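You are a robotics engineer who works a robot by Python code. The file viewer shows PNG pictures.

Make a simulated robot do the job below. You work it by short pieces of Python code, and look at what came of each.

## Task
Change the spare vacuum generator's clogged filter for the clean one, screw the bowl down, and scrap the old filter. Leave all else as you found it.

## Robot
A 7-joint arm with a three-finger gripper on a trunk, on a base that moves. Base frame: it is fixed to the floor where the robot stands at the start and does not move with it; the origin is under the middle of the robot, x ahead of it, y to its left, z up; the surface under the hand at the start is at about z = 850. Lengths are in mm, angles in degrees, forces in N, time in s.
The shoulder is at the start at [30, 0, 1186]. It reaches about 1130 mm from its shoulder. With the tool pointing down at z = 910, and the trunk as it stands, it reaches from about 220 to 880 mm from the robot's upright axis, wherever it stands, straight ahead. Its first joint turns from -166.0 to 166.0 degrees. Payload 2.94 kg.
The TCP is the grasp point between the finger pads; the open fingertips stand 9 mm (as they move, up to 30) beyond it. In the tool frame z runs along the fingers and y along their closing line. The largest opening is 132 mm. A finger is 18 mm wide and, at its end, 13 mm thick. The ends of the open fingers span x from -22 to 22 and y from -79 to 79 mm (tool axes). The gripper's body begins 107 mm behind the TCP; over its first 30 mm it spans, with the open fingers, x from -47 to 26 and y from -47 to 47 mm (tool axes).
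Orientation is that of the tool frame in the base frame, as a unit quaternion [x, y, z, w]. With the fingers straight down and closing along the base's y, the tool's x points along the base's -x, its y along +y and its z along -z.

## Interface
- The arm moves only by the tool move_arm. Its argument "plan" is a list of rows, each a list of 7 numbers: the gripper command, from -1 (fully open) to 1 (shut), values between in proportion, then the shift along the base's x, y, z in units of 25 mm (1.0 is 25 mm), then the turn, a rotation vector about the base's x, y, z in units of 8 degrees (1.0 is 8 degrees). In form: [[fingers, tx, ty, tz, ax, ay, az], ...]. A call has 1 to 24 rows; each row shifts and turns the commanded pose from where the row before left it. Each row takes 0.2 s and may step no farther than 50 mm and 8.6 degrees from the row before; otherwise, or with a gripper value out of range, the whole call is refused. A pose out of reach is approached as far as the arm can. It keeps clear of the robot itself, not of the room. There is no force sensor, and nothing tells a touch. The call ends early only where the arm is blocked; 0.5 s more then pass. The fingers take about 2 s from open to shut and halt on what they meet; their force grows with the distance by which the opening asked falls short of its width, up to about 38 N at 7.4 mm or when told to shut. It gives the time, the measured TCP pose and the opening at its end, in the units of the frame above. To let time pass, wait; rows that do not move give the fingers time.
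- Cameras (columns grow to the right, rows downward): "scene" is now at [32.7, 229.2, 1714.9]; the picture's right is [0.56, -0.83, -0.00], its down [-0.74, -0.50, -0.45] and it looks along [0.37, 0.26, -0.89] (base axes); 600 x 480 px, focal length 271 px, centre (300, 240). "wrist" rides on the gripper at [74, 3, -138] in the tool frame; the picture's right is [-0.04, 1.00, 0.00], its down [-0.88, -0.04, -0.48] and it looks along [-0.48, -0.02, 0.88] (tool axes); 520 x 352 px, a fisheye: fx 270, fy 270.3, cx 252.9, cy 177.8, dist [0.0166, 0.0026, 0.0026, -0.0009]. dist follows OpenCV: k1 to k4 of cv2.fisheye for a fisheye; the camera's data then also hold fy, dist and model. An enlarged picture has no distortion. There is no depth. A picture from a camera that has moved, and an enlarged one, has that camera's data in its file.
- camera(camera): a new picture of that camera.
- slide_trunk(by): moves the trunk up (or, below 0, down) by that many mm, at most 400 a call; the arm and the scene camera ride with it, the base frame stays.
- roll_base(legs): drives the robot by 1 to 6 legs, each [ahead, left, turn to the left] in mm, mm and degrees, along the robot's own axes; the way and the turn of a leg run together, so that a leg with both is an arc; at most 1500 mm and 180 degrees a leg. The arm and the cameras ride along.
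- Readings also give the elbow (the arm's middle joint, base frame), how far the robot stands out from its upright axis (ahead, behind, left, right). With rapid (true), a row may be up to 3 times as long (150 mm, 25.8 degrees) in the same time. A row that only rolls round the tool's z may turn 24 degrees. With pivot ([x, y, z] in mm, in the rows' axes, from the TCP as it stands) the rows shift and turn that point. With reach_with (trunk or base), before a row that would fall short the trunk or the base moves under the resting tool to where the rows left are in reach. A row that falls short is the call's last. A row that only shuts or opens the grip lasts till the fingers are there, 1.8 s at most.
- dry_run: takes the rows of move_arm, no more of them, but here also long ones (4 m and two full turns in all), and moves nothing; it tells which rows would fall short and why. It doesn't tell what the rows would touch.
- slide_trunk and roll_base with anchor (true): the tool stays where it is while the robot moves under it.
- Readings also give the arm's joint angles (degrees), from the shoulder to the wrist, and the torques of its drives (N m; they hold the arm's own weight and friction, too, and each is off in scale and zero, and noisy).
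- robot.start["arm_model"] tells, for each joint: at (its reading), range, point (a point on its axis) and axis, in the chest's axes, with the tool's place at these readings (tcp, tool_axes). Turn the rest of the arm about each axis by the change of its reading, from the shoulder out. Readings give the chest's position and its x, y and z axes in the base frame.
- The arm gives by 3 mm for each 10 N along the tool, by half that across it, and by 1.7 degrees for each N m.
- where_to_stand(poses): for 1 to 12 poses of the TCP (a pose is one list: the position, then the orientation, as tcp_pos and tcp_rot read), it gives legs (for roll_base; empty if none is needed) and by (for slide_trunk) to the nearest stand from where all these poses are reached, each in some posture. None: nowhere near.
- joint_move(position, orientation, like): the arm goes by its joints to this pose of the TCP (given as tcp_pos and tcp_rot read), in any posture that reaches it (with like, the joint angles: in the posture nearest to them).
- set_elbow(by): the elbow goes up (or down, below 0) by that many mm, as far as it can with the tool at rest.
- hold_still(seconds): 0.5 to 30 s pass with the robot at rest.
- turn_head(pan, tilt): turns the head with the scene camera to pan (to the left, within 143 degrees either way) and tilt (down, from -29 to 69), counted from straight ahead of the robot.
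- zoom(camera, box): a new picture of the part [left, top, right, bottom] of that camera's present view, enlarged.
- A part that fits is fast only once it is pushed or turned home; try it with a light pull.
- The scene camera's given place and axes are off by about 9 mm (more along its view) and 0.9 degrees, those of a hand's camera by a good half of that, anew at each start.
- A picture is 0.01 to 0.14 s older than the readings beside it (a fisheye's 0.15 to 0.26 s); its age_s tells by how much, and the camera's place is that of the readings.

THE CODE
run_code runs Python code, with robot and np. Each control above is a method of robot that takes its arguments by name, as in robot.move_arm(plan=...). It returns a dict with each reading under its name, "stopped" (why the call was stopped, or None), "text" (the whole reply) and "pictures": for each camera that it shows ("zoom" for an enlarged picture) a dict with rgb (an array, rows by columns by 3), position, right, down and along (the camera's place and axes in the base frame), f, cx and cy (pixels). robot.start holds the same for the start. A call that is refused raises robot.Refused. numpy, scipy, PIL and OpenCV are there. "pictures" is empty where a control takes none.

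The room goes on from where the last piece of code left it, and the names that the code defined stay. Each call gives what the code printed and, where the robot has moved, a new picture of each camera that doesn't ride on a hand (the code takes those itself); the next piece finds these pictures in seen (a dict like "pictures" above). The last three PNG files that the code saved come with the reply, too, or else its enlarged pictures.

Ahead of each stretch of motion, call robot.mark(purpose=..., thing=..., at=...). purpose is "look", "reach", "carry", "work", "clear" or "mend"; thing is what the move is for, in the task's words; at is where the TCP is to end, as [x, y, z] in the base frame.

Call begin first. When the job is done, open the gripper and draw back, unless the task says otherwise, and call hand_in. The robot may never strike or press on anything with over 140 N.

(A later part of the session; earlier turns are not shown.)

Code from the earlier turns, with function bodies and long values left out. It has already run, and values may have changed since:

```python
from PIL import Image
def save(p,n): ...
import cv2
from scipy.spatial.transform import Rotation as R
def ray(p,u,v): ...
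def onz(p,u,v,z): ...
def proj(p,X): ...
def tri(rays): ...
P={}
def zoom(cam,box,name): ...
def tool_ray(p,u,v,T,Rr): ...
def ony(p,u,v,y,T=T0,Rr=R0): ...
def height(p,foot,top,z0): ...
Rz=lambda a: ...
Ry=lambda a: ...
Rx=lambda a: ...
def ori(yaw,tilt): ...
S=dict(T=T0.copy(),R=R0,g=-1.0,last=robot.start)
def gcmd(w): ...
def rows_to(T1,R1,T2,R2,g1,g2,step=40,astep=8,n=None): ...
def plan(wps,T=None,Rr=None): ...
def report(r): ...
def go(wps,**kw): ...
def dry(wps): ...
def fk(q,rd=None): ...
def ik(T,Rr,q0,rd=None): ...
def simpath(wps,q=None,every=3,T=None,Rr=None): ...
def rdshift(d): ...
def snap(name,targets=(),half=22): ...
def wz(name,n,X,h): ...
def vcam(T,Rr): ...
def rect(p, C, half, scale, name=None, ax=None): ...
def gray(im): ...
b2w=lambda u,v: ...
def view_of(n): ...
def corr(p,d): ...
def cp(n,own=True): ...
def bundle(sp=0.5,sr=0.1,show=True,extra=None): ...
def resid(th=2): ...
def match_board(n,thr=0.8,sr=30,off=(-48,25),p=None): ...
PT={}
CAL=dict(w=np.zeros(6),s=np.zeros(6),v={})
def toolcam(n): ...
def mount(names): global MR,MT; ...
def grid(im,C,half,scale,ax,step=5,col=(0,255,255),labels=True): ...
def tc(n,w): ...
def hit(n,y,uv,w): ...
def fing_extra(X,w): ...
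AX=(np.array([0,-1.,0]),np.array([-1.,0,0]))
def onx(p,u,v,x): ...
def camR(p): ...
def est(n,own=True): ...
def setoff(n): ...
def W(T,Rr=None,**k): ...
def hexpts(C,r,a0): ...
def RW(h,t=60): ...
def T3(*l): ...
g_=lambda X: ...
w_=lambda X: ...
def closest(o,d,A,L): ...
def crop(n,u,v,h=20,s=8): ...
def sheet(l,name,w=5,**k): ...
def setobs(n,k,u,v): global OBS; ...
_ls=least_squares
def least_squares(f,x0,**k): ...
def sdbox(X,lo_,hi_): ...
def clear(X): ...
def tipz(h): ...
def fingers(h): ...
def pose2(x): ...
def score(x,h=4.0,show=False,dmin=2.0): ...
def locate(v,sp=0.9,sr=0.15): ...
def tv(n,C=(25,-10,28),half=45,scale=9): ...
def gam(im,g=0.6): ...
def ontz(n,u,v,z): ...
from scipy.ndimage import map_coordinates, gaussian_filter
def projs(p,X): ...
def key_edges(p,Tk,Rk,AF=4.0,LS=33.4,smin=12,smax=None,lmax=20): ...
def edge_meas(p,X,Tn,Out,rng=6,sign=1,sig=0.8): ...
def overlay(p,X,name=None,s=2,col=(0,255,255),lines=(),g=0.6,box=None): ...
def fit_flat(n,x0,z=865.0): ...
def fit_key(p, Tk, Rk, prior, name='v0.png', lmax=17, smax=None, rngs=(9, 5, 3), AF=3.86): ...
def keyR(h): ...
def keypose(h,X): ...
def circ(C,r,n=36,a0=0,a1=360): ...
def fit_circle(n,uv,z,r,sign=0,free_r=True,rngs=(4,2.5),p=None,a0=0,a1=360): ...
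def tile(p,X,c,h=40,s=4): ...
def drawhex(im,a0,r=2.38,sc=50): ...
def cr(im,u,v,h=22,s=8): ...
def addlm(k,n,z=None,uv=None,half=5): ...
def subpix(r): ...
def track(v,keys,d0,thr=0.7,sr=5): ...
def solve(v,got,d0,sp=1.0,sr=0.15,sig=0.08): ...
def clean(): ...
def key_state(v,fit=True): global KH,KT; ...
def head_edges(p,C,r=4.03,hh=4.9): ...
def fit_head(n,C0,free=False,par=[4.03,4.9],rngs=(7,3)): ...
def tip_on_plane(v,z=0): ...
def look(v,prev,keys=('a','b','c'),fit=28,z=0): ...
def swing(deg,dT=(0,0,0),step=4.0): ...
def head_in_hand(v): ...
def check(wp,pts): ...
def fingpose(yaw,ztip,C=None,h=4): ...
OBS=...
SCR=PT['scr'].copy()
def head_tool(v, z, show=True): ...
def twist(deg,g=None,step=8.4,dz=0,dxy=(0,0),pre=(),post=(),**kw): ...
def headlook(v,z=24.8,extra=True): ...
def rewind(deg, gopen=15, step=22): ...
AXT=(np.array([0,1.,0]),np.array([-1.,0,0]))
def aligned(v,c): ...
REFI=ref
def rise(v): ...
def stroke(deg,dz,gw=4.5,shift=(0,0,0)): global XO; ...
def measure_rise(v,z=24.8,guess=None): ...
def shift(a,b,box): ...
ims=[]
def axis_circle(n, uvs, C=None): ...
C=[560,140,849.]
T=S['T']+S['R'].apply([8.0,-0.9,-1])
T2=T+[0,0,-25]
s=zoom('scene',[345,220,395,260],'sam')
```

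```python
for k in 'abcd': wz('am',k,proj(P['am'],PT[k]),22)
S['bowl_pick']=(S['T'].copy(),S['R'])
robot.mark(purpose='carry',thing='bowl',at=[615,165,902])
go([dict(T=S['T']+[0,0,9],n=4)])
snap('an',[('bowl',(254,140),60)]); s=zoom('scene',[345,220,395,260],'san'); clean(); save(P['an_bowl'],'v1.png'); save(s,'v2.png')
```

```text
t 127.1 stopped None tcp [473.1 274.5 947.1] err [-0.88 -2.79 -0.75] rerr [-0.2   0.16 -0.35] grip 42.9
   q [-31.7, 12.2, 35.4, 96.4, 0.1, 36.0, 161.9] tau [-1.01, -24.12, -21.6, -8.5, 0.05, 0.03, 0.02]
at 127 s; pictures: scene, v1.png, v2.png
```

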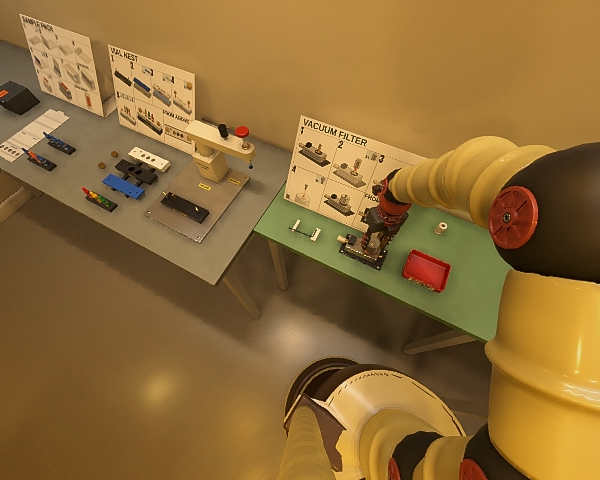

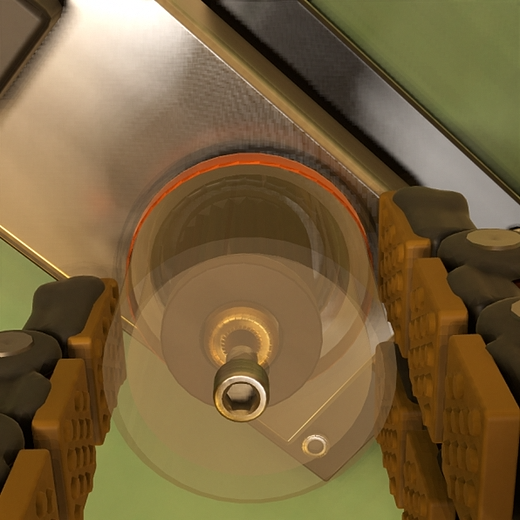

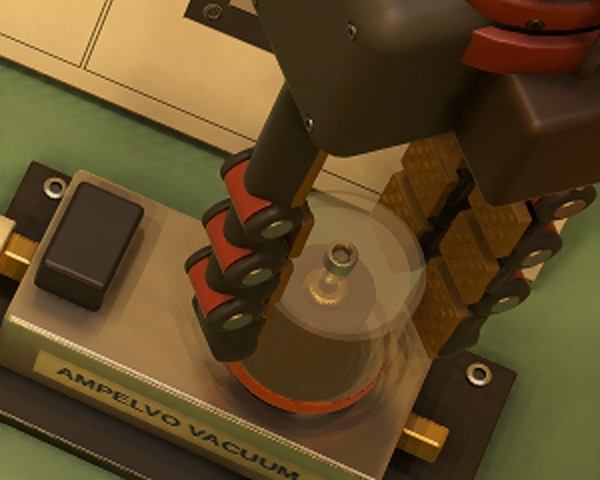

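```python
T0b=S['bowl_pick'][0]
BP=np.array([615,165.])
wp=[dict(T=T0b+[0,0,60],n=4),dict(T=[540,195,T0b[2]+60],R=ori(-150,0)),dict(T=[BP[0],BP[1],T0b[2]+5],R=ori(-100,0)),dict(T=[BP[0],BP[1],T0b[2]-35.5+7],n=3)]
go(wp)
snap('ao',[('bowl',(254,140),60)]); s=zoom('scene',[330,195,460,299],'sao'); clean(); save(P['ao'],'v0.png'); save(P['ao_bowl'],'v1.png'); save(s,'v2.png')
```

```text
t 132.1 stopped None tcp [613.9 162.  906.7] err [-1.1  -3.   -3.65] rerr [-0.48 -0.19 -0.33] grip 42.9
   q [-15.5, 25.3, 32.7, 83.2, -0.6, 38.4, 26.3] tau [-0.3, -30.41, -22.11, -9.15, 0.04, -0.14, 0.13]
at 132 s; pictures: scene, v0.png, v1.png, v2.png
```

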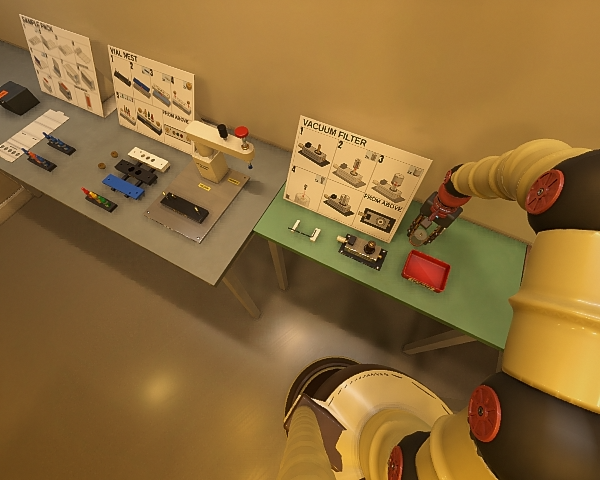

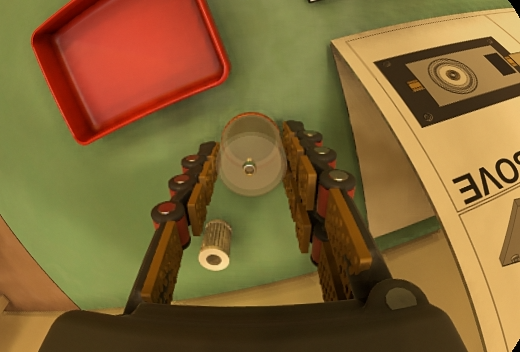

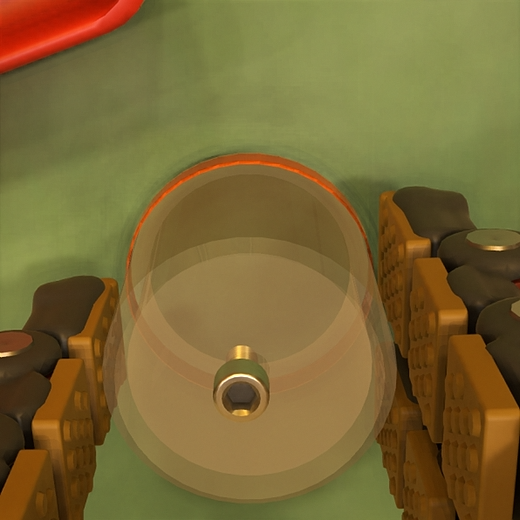

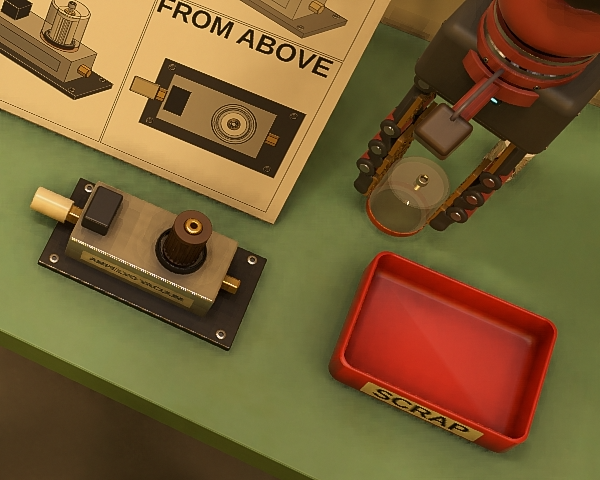

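```python
wz('ao','filt',(215,246),28); wz('ao','board',(430,110),85); match_board('ao_board',sr=40)
go([dict(T=S['T']+[0,0,-5.3],n=3),dict(n=1),dict(g=gcmd(58),n=1)])
S['bowl_park']=(S['T'].copy(),S['R'])
snap('ap',[('bowl',(254,140),60)]); clean(); save(P['ap_bowl'],'v1.png'); save(P['ao_filt'],'v2.png')
```

```text
ao_board 11 11 [-73.01  31.18]
t 133.8 stopped None tcp [614.  163.5 900.5] err [-1.   -1.5  -4.55] rerr [ 0.01  0.11 -0.33] grip 58.2
   q [-15.6, 26.0, 32.7, 82.7, 0.0, 38.5, 25.9] tau [-0.5, -29.97, -22.51, -8.85, 0.07, 0.05, 0.16]
at 134 s; pictures: scene, v1.png, v2.png
```

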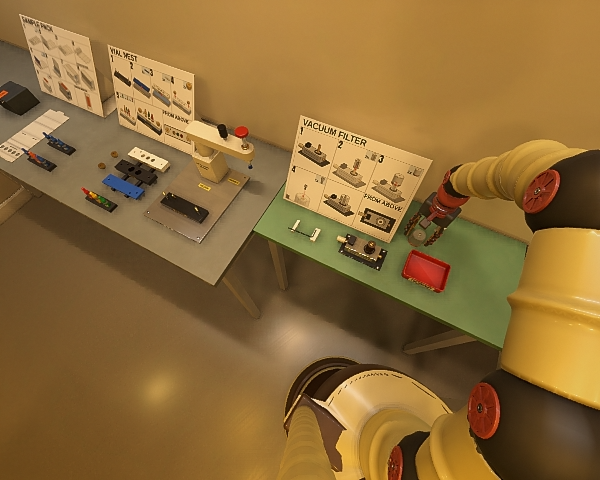

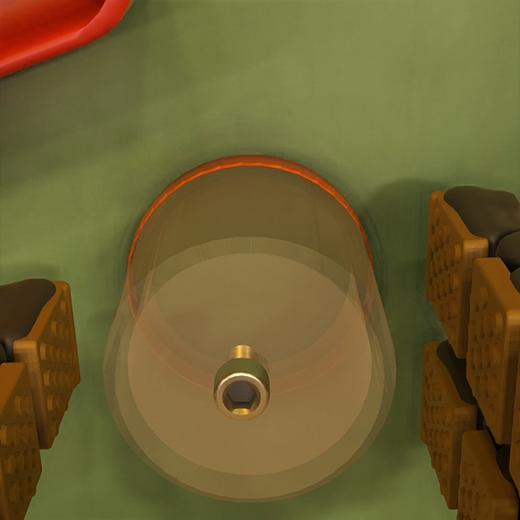

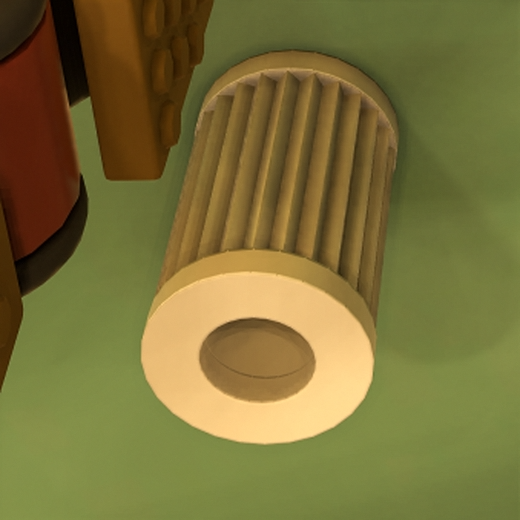

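```python
RF=ori(-100,0)
robot.mark(purpose='clear',thing='bowl',at=[615,165,950])
T1=S['T']+[0,0,48]
go([dict(T=T1,n=3)])
robot.mark(purpose='reach',thing='old filter',at=[475,275,932])
go([dict(T=[540,220,975],g=gcmd(42)),dict(T=[475,277,975]),dict(T=[475,277,964],n=1)])
snap('aq',[('f',SCR+[0,0,-25],45),('gen',SCR+[0,0,-60],100)])
for k in 'abcd': wz('aq',k,proj(P['aq'],PT[k]),22)
clean(); save(P['aq_f'],'v1.png'); save(P['aq_gen'],'v2.png')
```

```text
t 134.9 stopped None tcp [613.  163.8 953.2] err [-2.   -1.2   0.15] rerr [ 0.01  0.11 -0.33] grip 58.2
   q [-15.5, 22.3, 30.8, 83.9, 0.0, 42.9, 25.9] tau [-0.84, -29.51, -22.52, -9.52, -0.04, 0.0, 0.19]
t 136.9 stopped None tcp [472.3 276.2 960.6] err [-2.7 -0.8 -3.4] rerr [-0.1   0.12 -0.33] grip 42.2
   q [-31.9, 10.9, 34.9, 96.7, -0.1, 37.4, 42.3] tau [-1.15, -24.49, -20.49, -8.7, -0.02, 0.01, 0.07]
at 137 s; pictures: scene, v1.png, v2.png
```

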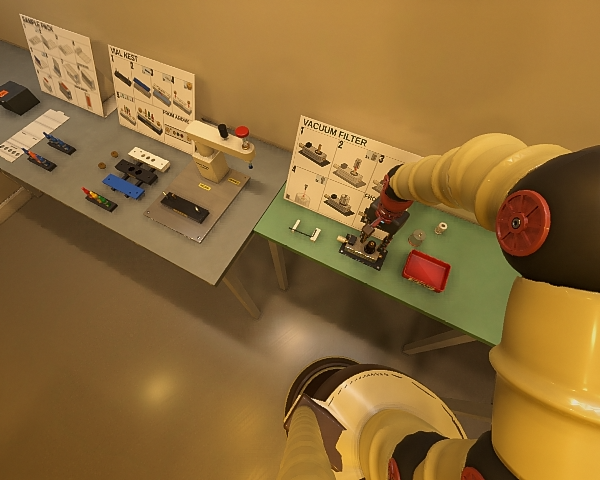

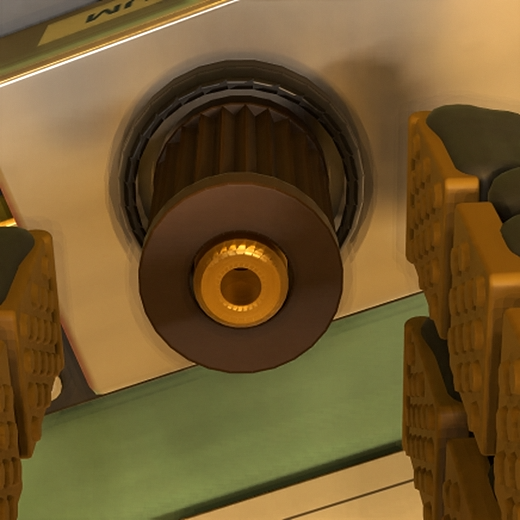

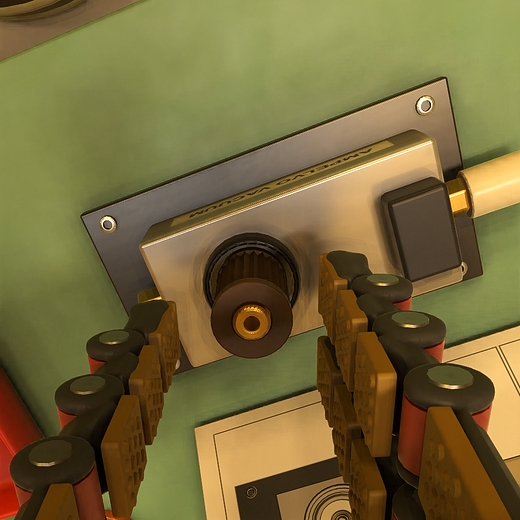

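```python
def bolts(v,keys='abcd',show=False):
    tl=[]
    for k in keys:
        n=v+'_'+k
        if n not in P: wz(v,k,proj(P[v],PT[k]),22)
        p=cp(n); sc=12; im=gray(rect(p,PT[k],10,sc)); N_=im.shape[0]; gx,gy=cv2.Sobel(im,cv2.CV_32F,1,0),cv2.Sobel(im,cv2.CV_32F,0,1); a=np.radians(np.arange(0,360,8)); B=(-1,)
        for x in np.arange(-5,5,.15):
            ys=np.arange(-5,5,.15)[:,None]; cc=(ys+1.85*np.sin(a))*sc+(N_-1)/2; rr=(x+0*ys+1.85*np.cos(a))*sc+(N_-1)/2
            g=np.clip(map_coordinates(gx,[rr,cc],order=1)*np.sin(a)+map_coordinates(gy,[rr,cc],order=1)*np.cos(a),-30,60).mean(1); i=g.argmax()
            if g[i]>B[0]: B=(g[i],x,ys[i,0])
        X=PT[k]+[-B[1],-B[2],0]
        if B[0]>38:
            c,x,Xc=fit_circle(n,proj(p,X),PT[k][2],1.85,sign=1); setobs(n,k,*c); tl.append(tile(p,Xc,c,h=40,s=2))
        else: print('no bolt',k,round(B[0]))
    return tl
tl=bolts('aq'); OBS+=[('aq_gen','bc',194,427)]; locate('aq')
c,x,X=fit_circle('aq_f',(241,273),924.4,12.8,sign=1,a0=-100,a1=100); c2,x2,X2=fit_circle('aq_f',(240.5,287),925,2.5,sign=1)
T,Rr=est('aq'); print('filter in hand',Rr.inv().apply([x[0],x[1],924.4]-T),'post hole',x2); setoff('aq')
d=np.array([SCR[0],SCR[1],931.5])-T; print(d)
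go([dict(T=S['T']+d,n=4),dict(n=1),dict(g=gcmd(21.5),n=1)])
snap('ar',[('f',(254,140),50)]); clean(); save(P['ar_f'],'v1.png')
```

```text
aq_a circle [430.81 351.09   1.91] [227.54 258.48] rms 0.12 36
no bolt b 24
no bolt c 17
aq_d circle [447.7  221.09   1.91] [245.31 243.89] rms 0.1 36
locate aq 3 [ 0.23  0.27  2.28  0.04 -0.    0.11] cost 6.0 [('a', [0.5, 0.5]), ('d', [0.3, 1.5]), ('bc', [-0.4, -1.5])]
aq_f circle [474.44 275.43  12.89] [240.44 280.5 ] rms 0.16 36
aq_f circle [474.99 275.3    2.58] [240.34 286.49] rms 0.05 36
filter in hand [-1.11  1.02 35.19] post hole [474.99 275.3    2.58]
est [473.3  274.68 959.59] off [-1.7  -2.32 -4.41] roff [-0.08  0.22 -0.46]
[  1.56   0.65 -28.09]
t 139.5 stopped None tcp [473.9 276.2 932.7] err [-2.66 -1.45 -3.21] rerr [-0.1   0.12 -0.33] grip 24.9
   q [-31.8, 13.4, 36.1, 95.7, -0.2, 34.7, 42.2] tau [-0.97, -25.36, -20.01, -8.07, 0.03, 0.13, 0.16]
at 140 s; pictures: scene, v1.png
```

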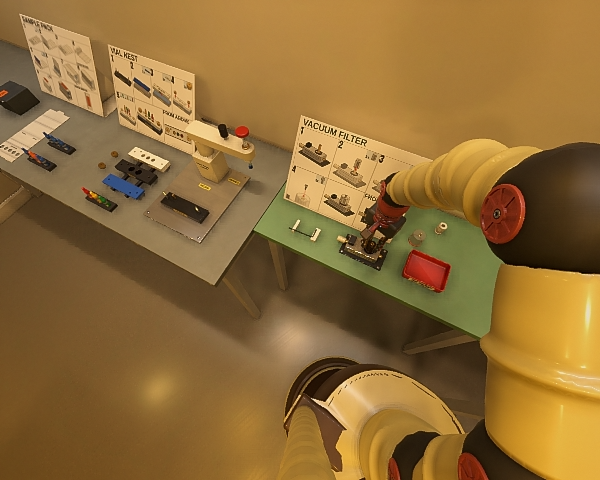

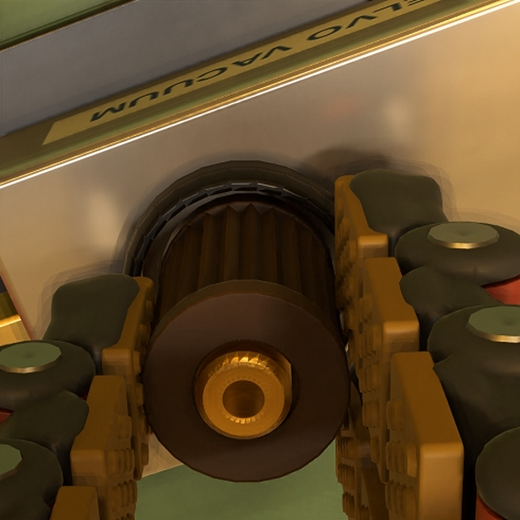

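```python
S['filt_pick']=(S['T'].copy(),S['R']); Tf=S['T'].copy()
robot.mark(purpose='carry',thing='old filter',at=[522,89,901])
go([dict(T=Tf+[0,0,54],n=6)])
snap('as',[('f',(254,130),50)]); s=zoom('scene',[345,220,395,260],'sas')
go([dict(T=[505,170,Tf[2]+45]),dict(T=[524,92,Tf[2]+8]),dict(T=[524,92,Tf[2]-27],n=3)])
snap('at',[('f',(254,130),50)]); s2=zoom('scene',[390,225,470,295],'sat'); clean()
Image.fromarray(np.hstack([P['as_f']['rgb'],P['at_f']['rgb']])).save('v0.png'); save(s,'v1.png'); save(s2,'v2.png')
```

```text
t 141.2 stopped None tcp [473.8 274.5 987.5] err [-2.76 -3.15 -2.41] rerr [-0.1   0.12 -0.33] grip 24.9
   q [-31.7, 9.4, 33.4, 96.7, -0.1, 40.5, 42.1] tau [-0.69, -23.57, -21.23, -9.52, -0.02, 0.04, 0.09]
t 143.4 stopped None tcp [522.1  90.2 905.9] err [-1.9  -1.8  -3.01] rerr [-0.1   0.12 -0.33] grip 24.9
   q [-10.3, 13.0, 38.6, 97.9, -0.2, 30.2, 20.8] tau [-0.62, -24.33, -20.55, -7.55, -0.04, -0.08, 0.08]
at 143 s; pictures: scene, v0.png, v1.png, v2.png
```

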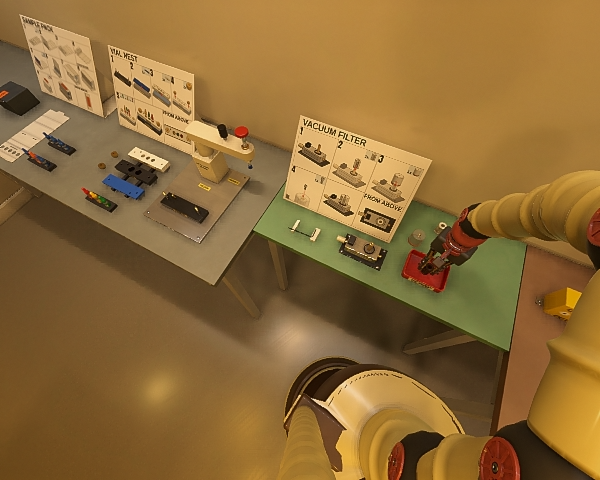

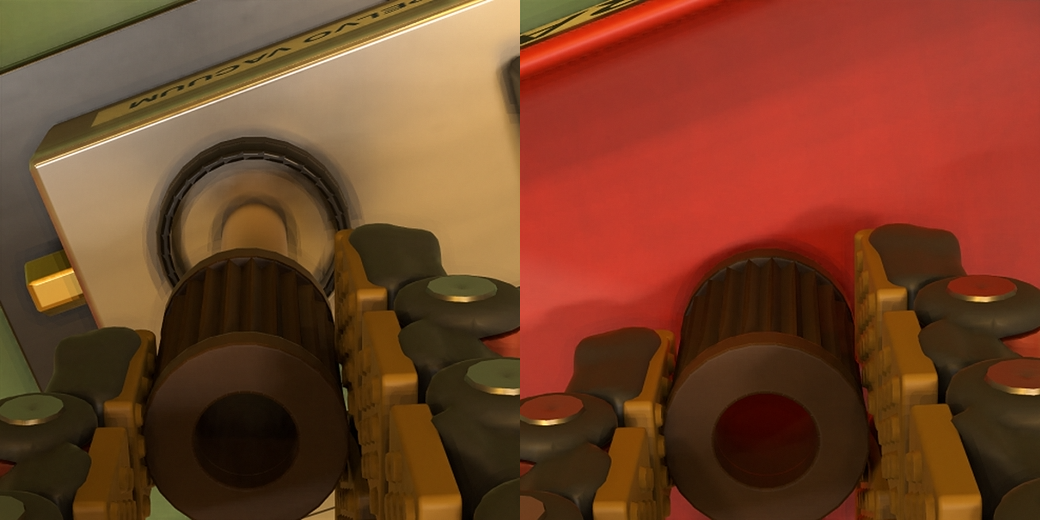

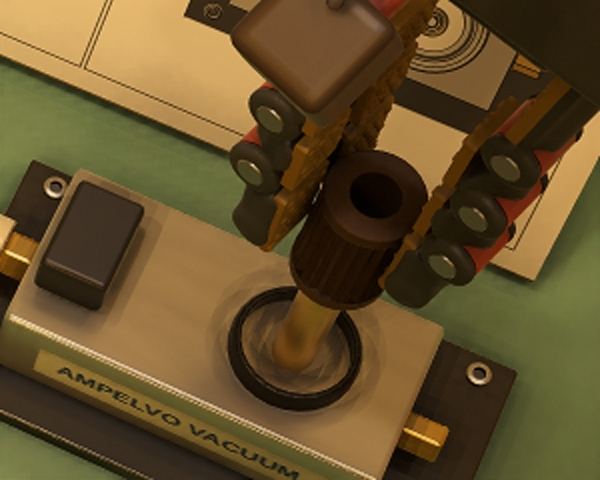

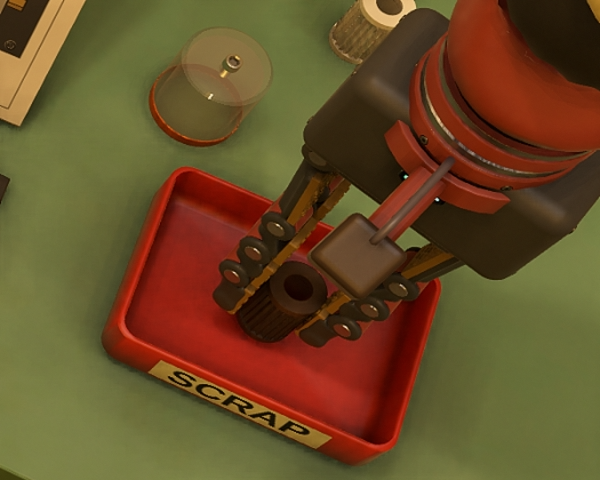

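```python
go([dict(T=S['T']+[0,0,-5.8],n=3),dict(n=1),dict(g=gcmd(42),n=1)])
robot.mark(purpose='clear',thing='old filter',at=[524,92,945])
go([dict(T=S['T']+[0,0,42],n=3)])
c,x,X=fit_circle('ao_filt',(257,359),888.6,6.4,sign=1,rngs=(8,4)); print(PT['filt'])
robot.mark(purpose='reach',thing='clean filter',at=[695,110,897])
go([dict(T=[620,100,950]),dict(T=[697,112,942]),dict(T=[697,112,931],n=1)])
snap('au',[('f',(252,130),45)]); clean(); save(P['au'],'v0.png'); save(P['au_f'],'v1.png')
```

```text
t 144.8 stopped None tcp [524.   90.2 899.8] err [ 0.   -1.8  -3.31] rerr [-0.21  0.25 -0.21] grip 42.3
   q [-10.4, 13.7, 38.9, 97.5, -0.3, 29.9, 21.0] tau [-0.01, -24.87, -19.98, -7.4, 0.02, -0.17, 0.1]
t 145.9 stopped None tcp [524.1  89.7 945. ] err [ 0.1  -2.3  -0.11] rerr [-0.22  0.13 -0.21] grip 42.3
   q [-10.4, 10.0, 36.7, 98.9, -0.3, 34.4, 20.9] tau [-0.96, -23.11, -19.8, -8.73, 0.08, 0.06, 0.12]
ao_filt circle [698.51 111.03   6.5 ] [256.85 360.34] rms 0.15 36
[695.37 110.14 888.65]
t 147.7 stopped None tcp [692.9 109.5 931.2] err [-4.1 -2.5  0.2] rerr [-0.11  0.01 -0.33] grip 42.3
   q [-9.3, 32.6, 27.6, 72.6, 0.0, 47.0, 19.6] tau [-0.34, -33.67, -24.33, -10.17, -0.03, -0.02, -0.09]
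at 148 s; pictures: scene, v0.png, v1.png
```

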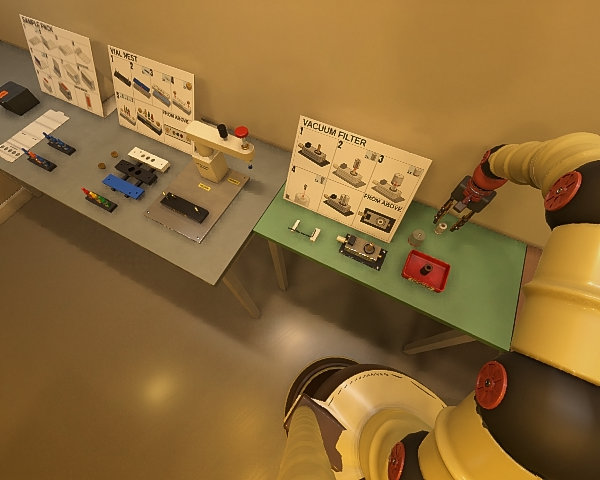

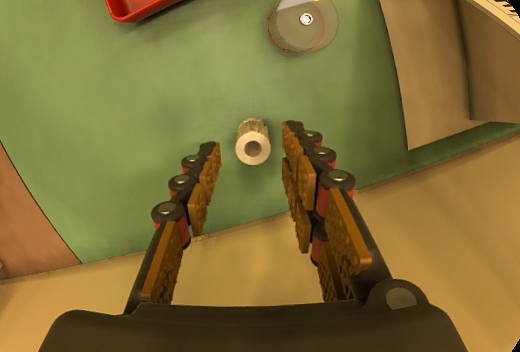

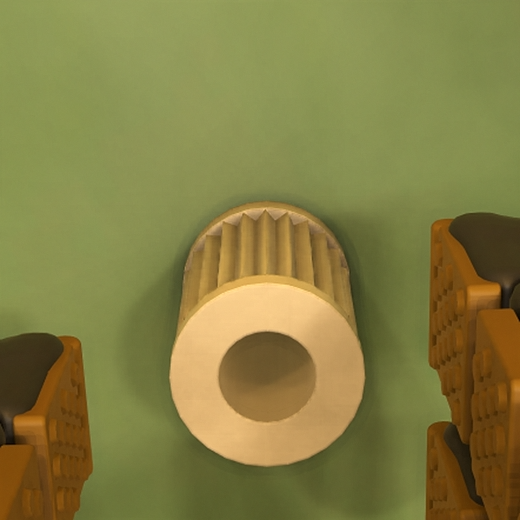

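```python
pt=toolcam('au_f')
c,x,X=fit_circle('au_f',(267,375),42.6,6.5,sign=1,p=pt,rngs=(6,3)); c2,x2,X2=fit_circle('au_f',(267,373),42.6,12.9,sign=-1,p=pt,rngs=(6,3))
d=S['R'].apply([x[0],x[1],42.6-8.2]); print(d)
go([dict(T=S['T']+d*[1,1,0.3],n=2),dict(T=S['T']+d,n=3),dict(n=1),dict(g=gcmd(21.5),n=1)])
snap('av',[('f',(254,140),50)]); clean(); Image.fromarray(np.hstack([P['ar_f']['rgb'],P['av_f']['rgb']])).save('v1.png')
```

```text
au_f circle [-2.91  1.1   6.47] [266.69 377.  ] rms 0.18 36
au_f circle [-2.9   1.11 12.97] [266.74 376.92] rms 0.29 36
[  3.06   0.58 -34.4 ]
t 150.5 stopped None tcp [699.7 111.  893.4] err [-0.36 -1.58 -3.2 ] rerr [-0.22  0.13 -0.33] grip 24.7
   q [-9.4, 36.0, 28.3, 70.8, -0.1, 44.7, 19.7] tau [0.07, -35.18, -23.21, -9.4, 0.05, -0.19, -0.03]
at 151 s; pictures: scene, v1.png
```

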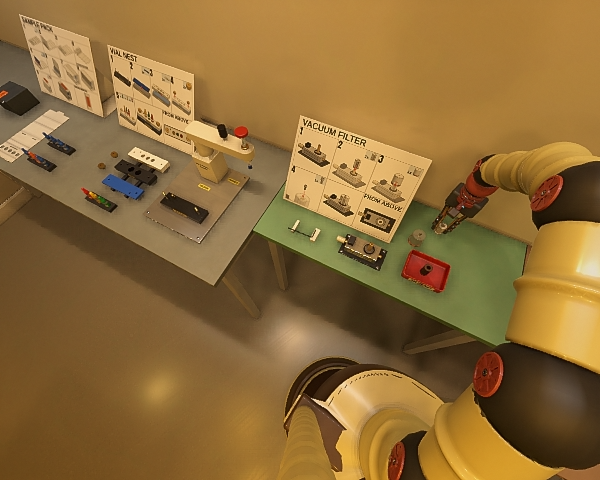

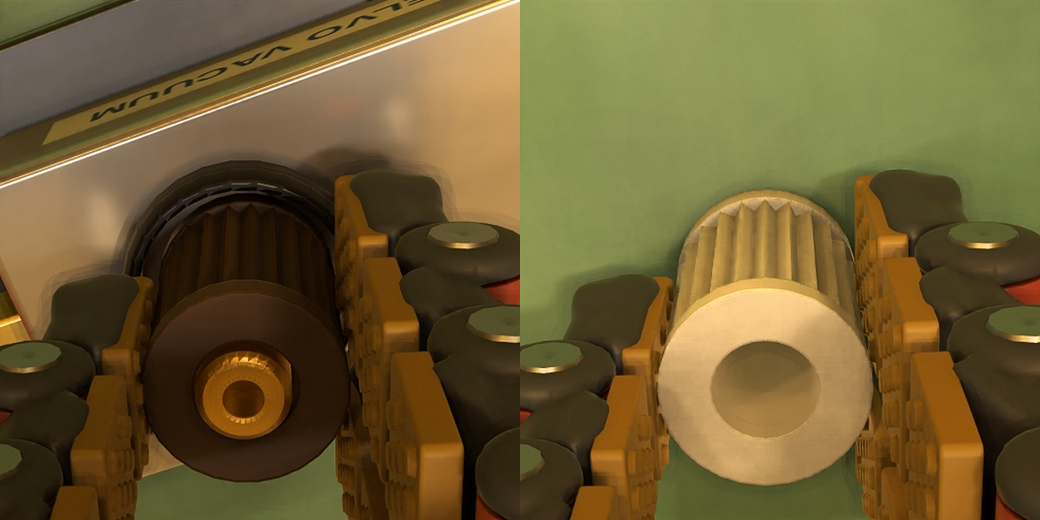

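```python
def cyl_in_hand(n,uv,ztop,r,H,rb=None,sign=1,rin=None):
    pt=toolcam(n); c,x,X=fit_circle(n,uv,ztop,rin or r,sign=sign,p=pt,rngs=(6,3)); k=(rin or r)/x[2]; top=pt['position']+(np.array([x[0],x[1],ztop])-pt['position'])*k
    return top,X
top,X=cyl_in_hand('av_f',(245,389),5.5,12.95,40,rin=6.48); print(top)
c,xb,Xb=fit_circle('av_f',proj(toolcam('av_f'),top+[0,0,40]),top[2]+40,12.95,sign=0,free_r=False,p=toolcam('av_f'),a0=-60,a1=60,rngs=(6,3)); print(xb)
FH=np.array([xb[0],xb[1],top[2]+40])
Tt=Tf+[0,0,0]; Tt=np.array([Tf[0],Tf[1],925+5+FH[2]+3.0])
robot.mark(purpose='carry',thing='clean filter',at=[475,275,930])
go([dict(T=S['T']+[0,0,35],n=2),dict(T=[670,122,975]),dict(T=[580,165,990]),dict(T=Tt+[0,0,10]),dict(T=Tt,n=2)])
snap('aw',[('f',(254,130),50)]); s=zoom('scene',[355,228,385,252],'saw'); tl=bolts('aw','ad'); clean(); save(P['aw_f'],'v1.png'); save(s,'v2.png')
```

```text
av_f circle [ 2.3  -0.16  6.48] [244.6  389.71] rms 0.66 36
[ 2.3  -0.16  5.5 ]
av_f circle [ 2.11  0.   12.95] [246.52 275.64] rms 0.44 33
[ 2.11  0.   12.95]
t 153.6 stopped None tcp [473.6 275.7 977.8] err [-2.96 -1.95 -0.7 ] rerr [-0.22  0.13 -0.33] grip 24.7
   q [-31.9, 9.6, 34.5, 96.5, -0.1, 39.4, 42.3] tau [-0.65, -23.99, -20.27, -9.36, 0.0, -0.13, 0.07]
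aw_a circle [432.9  352.01   1.91] [238.11 276.31] rms 0.12 36
aw_d circle [449.8  222.89   1.9 ] [263.71 258.77] rms 0.07 36
at 154 s; pictures: scene, v1.png, v2.png
```

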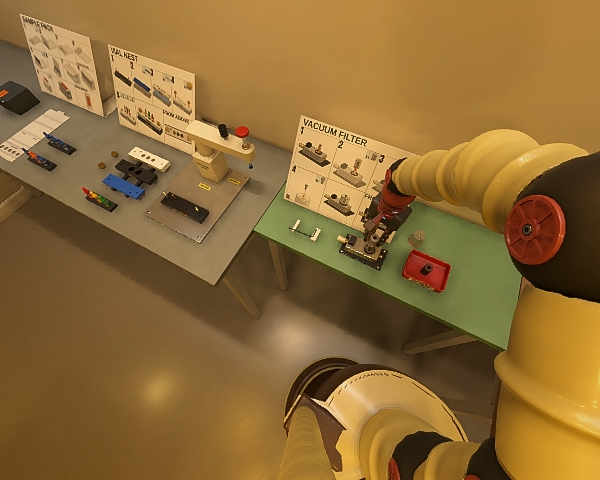

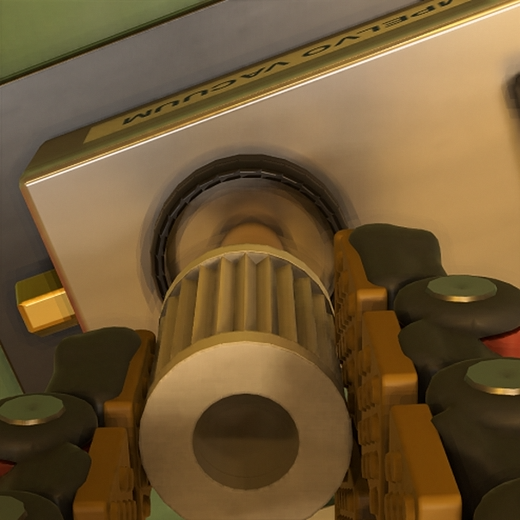

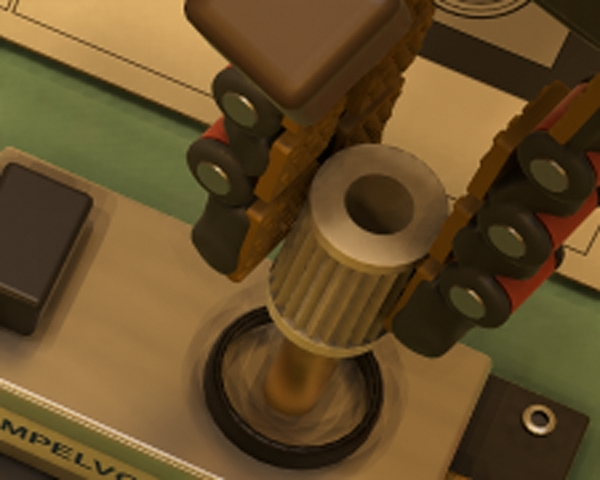

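```python
wz('aw','gen',SCR+[0,0,-60],100)
OBS+=[('aw_gen','bc',*proj(cp('aw_gen'),PT['bc']))]; OBS.pop()
# ring: outer foot circle, calibrated in view aq
c,xr,Xr=fit_circle('aq_f',proj(cp('aq_f'),[*SCR[:2],884]),884,19.0,sign=1,a0=110,a1=260,rngs=(8,4,2)); t0=tile(cp('aq_f'),Xr,c,h=150,s=2)
locate('aw')
c,xw,Xw=fit_circle('aw_f',proj(cp('aw_f'),[*xr[:2],884]),884,xr[2],sign=1,a0=110,a1=260,free_r=False,rngs=(8,4,2)); t1=tile(cp('aw_f'),Xw,c,h=150,s=2)
top,X=cyl_in_hand('aw_f',(245,441),5.5,12.95,40,rin=6.48)
c,xb,Xb=fit_circle('aw_f',proj(toolcam('aw_f'),top+[0,0,40]),top[2]+40,12.95,sign=0,free_r=False,p=toolcam('aw_f'),a0=-60,a1=60,rngs=(6,3))
T,Rr=est('aw'); bot=T+Rr.apply([xb[0],xb[1],top[2]+40]); post=SCR[:2]+(xw[:2]-xr[:2]); print('top',T+Rr.apply(top),'bottom',bot,'post',post,'miss',bot[:2]-post)
ps=cp('saw'); 
c,xs,Xs=fit_circle('saw',(294,393),884,xr[2],sign=1,a0=120,a1=260,free_r=False,rngs=(10,5))
c2,xs2,Xs2=fit_circle('saw',(378,204),bot[2]+40,6.48,sign=1,rngs=(8,4)); print('scene miss',xs2[:2]-xs[:2]+(xr[:2]-SCR[:2]))
clean(); Image.fromarray(np.hstack([t0,t1,cv2.resize(overlay(ps,np.vstack([Xs,Xs2]),s=2),(750,600))])).save('v1.png')
```

```text
aq_f circle [474.78 275.42  18.21] [240.5  180.92] rms 0.37 26
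locate aw 2 [-0.83 -0.44 -0.15  0.06 -0.13  0.03] cost 1.0 [('a', [-0.0, 0.3]), ('d', [-0.3, -0.4])]
aw_f circle [474.95 275.7   18.21] [251.13 254.89] rms 0.34 35
aw_f circle [ 2.22 -0.13  6.5 ] [245.4  442.19] rms 0.2 36
aw_f circle [ 2.28 -0.03 12.95] [246.72 328.42] rms 0.41 36
top [471.35 275.97 971.95] bottom [471.4  275.91 931.95] post [475.04 275.62] miss [-3.63  0.29]
saw circle [475.01 275.04  18.21] [291.07 388.91] rms 0.27 36
saw circle [471.59 275.95   6.48] [378.95 203.99] rms 0.25 36
scene miss [-3.51  1.  ]
at 154 s; pictures: v1.png
```

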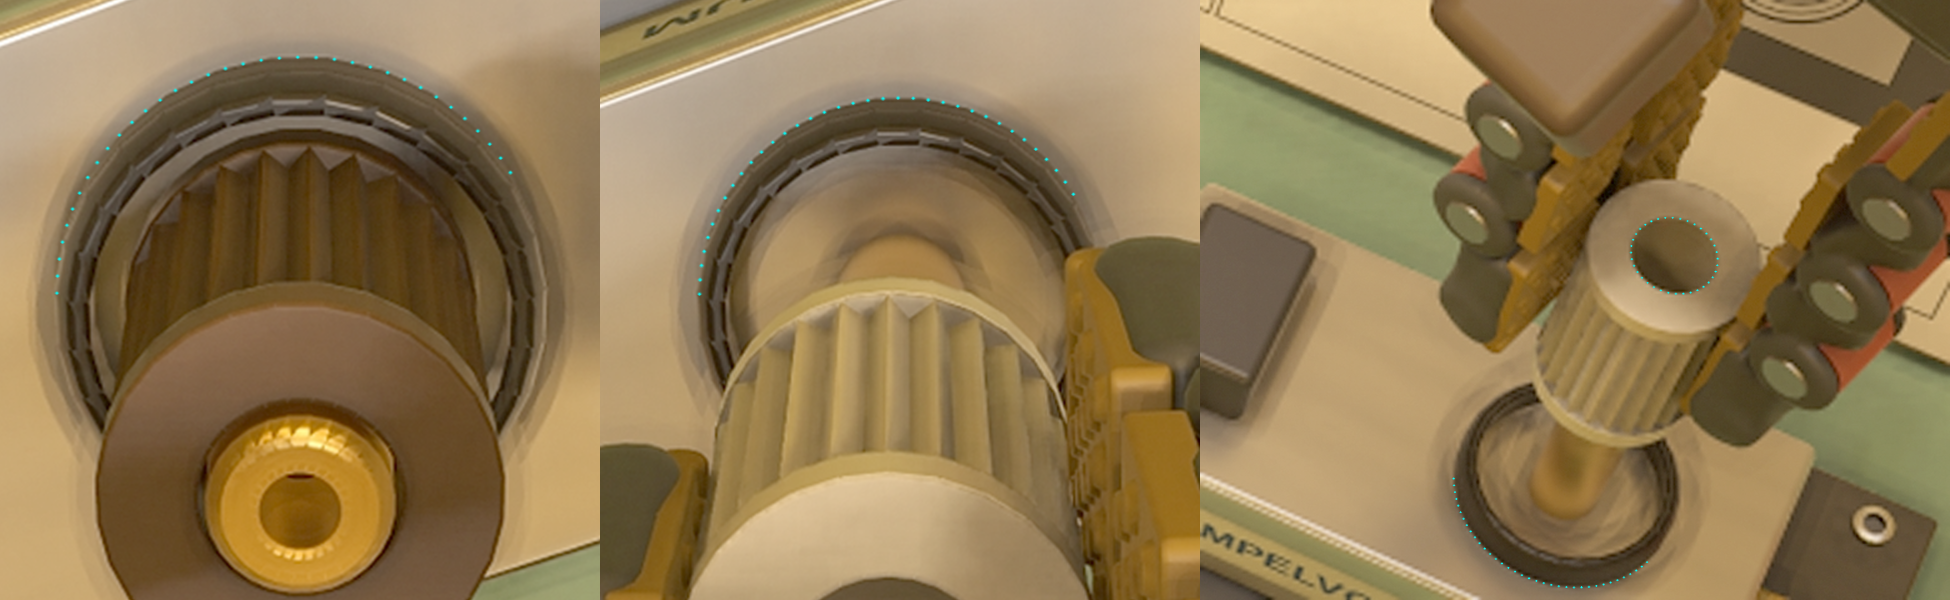

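```python
def filt_miss(v,prev):
    snap(v,[('f',(254,130),50)]); CAL['v'][v]=CAL['v'][prev].copy(); bolts(v,'ad'); locate(v)
    c,xw,Xw=fit_circle(v+'_f',proj(cp(v+'_f'),[*xr[:2],884]),884,xr[2],sign=1,a0=110,a1=260,free_r=False,rngs=(8,4,2))
    top,X=cyl_in_hand(v+'_f',(245,441),5.5,12.95,40,rin=6.48)
    T,Rr=est(v); bot=T+Rr.apply(top+[0.05,0.1,40]); post=SCR[:2]+(xw[:2]-xr[:2]); print('bottom',bot,'miss',bot[:2]-post); clean(); return bot,post
go([dict(T=S['T']+[3.5,-0.4,-4.5],n=2),dict(n=1)])
bot,post=filt_miss('ax','aw'); save(P['ax_f'],'v1.png')
```

```text
t 154.2 stopped None tcp [478.6 276.7 972.3] err [-1.46 -0.55 -1.7 ] rerr [-0.22  0.13 -0.33] grip 24.7
   q [-31.6, 10.5, 34.6, 95.8, 0.0, 39.1, 42.0] tau [0.16, -24.72, -20.89, -8.87, -0.03, -0.07, 0.14]
ax_a circle [432.17 351.15   1.9 ] [241.56 278.12] rms 0.11 36
ax_d circle [448.79 222.57   1.89] [271.78 258.45] rms 0.08 36
locate ax 2 [-1.21 -0.2  -0.89  0.06 -0.16 -0.  ] cost 2.1 [('a', [0.4, 0.1]), ('d', [-0.8, -0.1])]
ax_f circle [475.01 275.75  18.21] [245.18 244.08] rms 0.37 35
ax_f circle [ 2.22 -0.13  6.5 ] [245.42 442.17] rms 0.21 36
bottom [475.03 276.35 927.07] miss [-0.06  0.69]
at 154 s; pictures: scene, v1.png
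```

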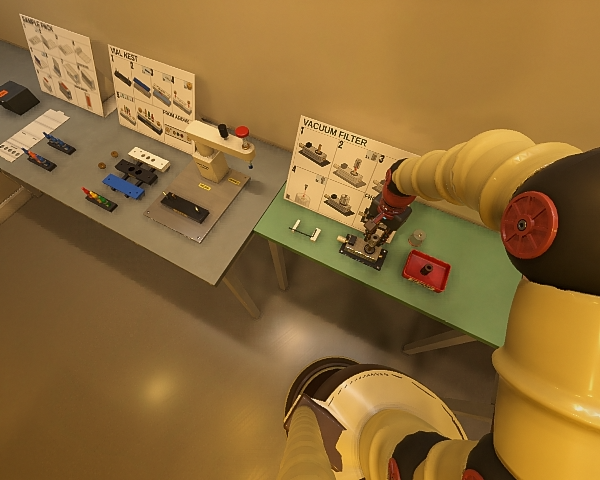

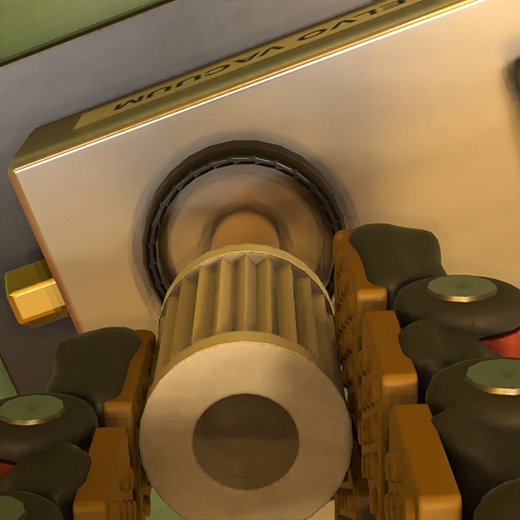

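```python
go([dict(T=S['T']+[0,-0.7,-2],n=1),dict(T=S['T']+[0,-0.7,-14],n=4)])
bot,post=filt_miss('ay','ax'); save(P['ay_f'],'v1.png')
```

```text
t 155.7 stopped None tcp [480.9 276.2 963.5] err [ 0.84 -0.35  3.5 ] rerr [-0.23  0.02 -0.33] grip 24.7
   q [-31.5, 11.5, 34.9, 95.2, -0.2, 38.3, 41.9] tau [-0.82, -18.15, -14.54, -5.42, 0.35, -0.13, -0.01]
ay_a circle [433.03 350.02   1.92] [234.54 290.64] rms 0.11 36
ay_d circle [449.75 220.21   1.91] [262.76 268.85] rms 0.07 36
locate ay 2 [-0.66 -1.41 -0.17  0.15 -0.08  0.  ] cost 2.0 [('a', [-0.3, 0.0]), ('d', [-0.0, -0.4])]
ay_f circle [475.07 275.66  18.21] [243.21 242.6 ] rms 0.33 35
ay_f circle [ 2.36 -0.52  6.02] [242.11 441.25] rms 2.29 10
bottom [482.78 274.3  907.05] miss [ 7.63 -1.28]
at 156 s; pictures: scene, v1.png
```

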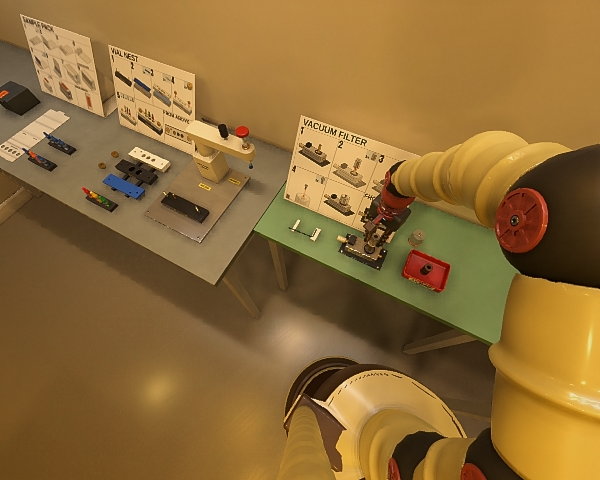

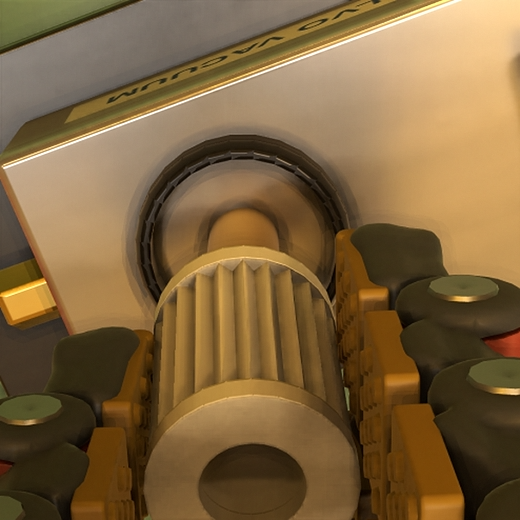

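```python
wz('ay','g',(254,155),55); s=zoom('scene',[355,228,385,252],'say')
def cyl_edges(p,C,Rc,H=40,r=12.95,rin=6.48,side=True):
    # C: centre of the top; Rc: z up
    cam=Rc.inv().apply(p['position']-C); az=np.degrees(np.arctan2(cam[1],cam[0]))
    parts=[circ([0,0,0],rin,24),circ([0,0,0],r,16,az+110,az+260),circ([0,0,-H],r,14,az-55,az+62)]
    X,Tn,O=[np.vstack([q[i] for q in parts]) for i in range(3)]; return C+Rc.apply(X),Rc.apply(Tn),Rc.apply(O)
def fit_cyl(ps,C,Rc,rngs=(10,5,3),prior=(5,5,5,10,10),**kw):
    x=np.zeros(5); mk=lambda x:(C+x[:3],R.from_rotvec([x[3],x[4],0],degrees=True)*Rc)
    for rng in rngs:
        M=[]
        for p in ps:
            C1,R1=mk(x); X,Tn,O=cyl_edges(p,C1,R1,**kw); M.append((p,R1.inv().apply(X-C1),*edge_meas(p,X,Tn,O,rng=rng,sign=0)))
        def f(x):
            C1,R1=mk(x); return np.concatenate([((projs(p,C1+R1.apply(L))-m)*nn).sum(1)[ok]/0.5 for p,L,m,nn,ok in M]+[x/np.array(prior)])
        s=_ls(f,x,loss='cauchy',f_scale=1.5); x=s.x
    C1,R1=mk(x); print('cyl top',C1,'axis',R1.apply([0,0,100]),'bottom',C1-R1.apply([0,0,40]),'cost',round(s.cost,1)); return C1,R1
clean(); save(P['ay_g'],'v1.png'); save(s,'v2.png')
```

```text
at 156 s; pictures: v1.png, v2.png
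```

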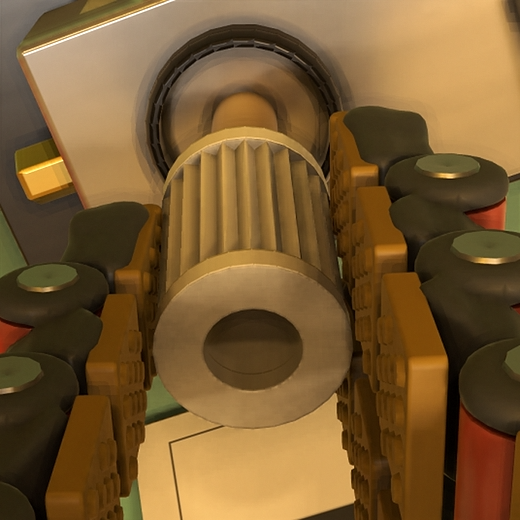

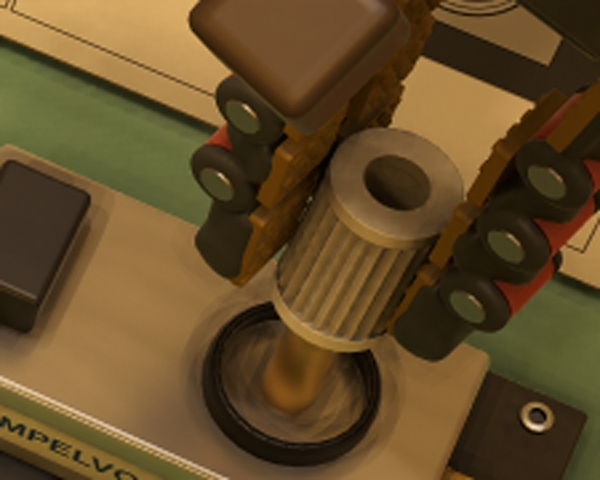

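```python
p=cp('ay_g'); C0=onz(p,253,350,964.5); B0=np.array([475.5,275.5,925]); ax_=(C0-B0)/np.linalg.norm(C0-B0); Rc0=R.align_vectors([ax_],[[0,0,1]])[0]; print(C0)
C1,R1=fit_cyl([p],C0,Rc0); overlay(p,cyl_edges(p,C1,R1)[0],'v1.png')
T,Rr=est('ay'); print('hand',T,'top in hand',Rr.inv().apply(C1-T),'bottom in hand',Rr.inv().apply(C1-R1.apply([0,0,40])-T))
T2,_=est('ax'); print('hand before',T2)
```

```text
[481.3  276.18 964.5 ]
cyl top [481.66 276.04 963.85] axis [14.47  0.18 98.95] bottom [475.87 275.97 924.27] cost 12.9
hand [480.32 275.73 963.75] top in hand [-1.26  0.54 -0.11] bottom in hand [ 4.32 -0.37 39.49]
hand before [477.69 276.13 972.19]
at 156 s; pictures: v1.png
```

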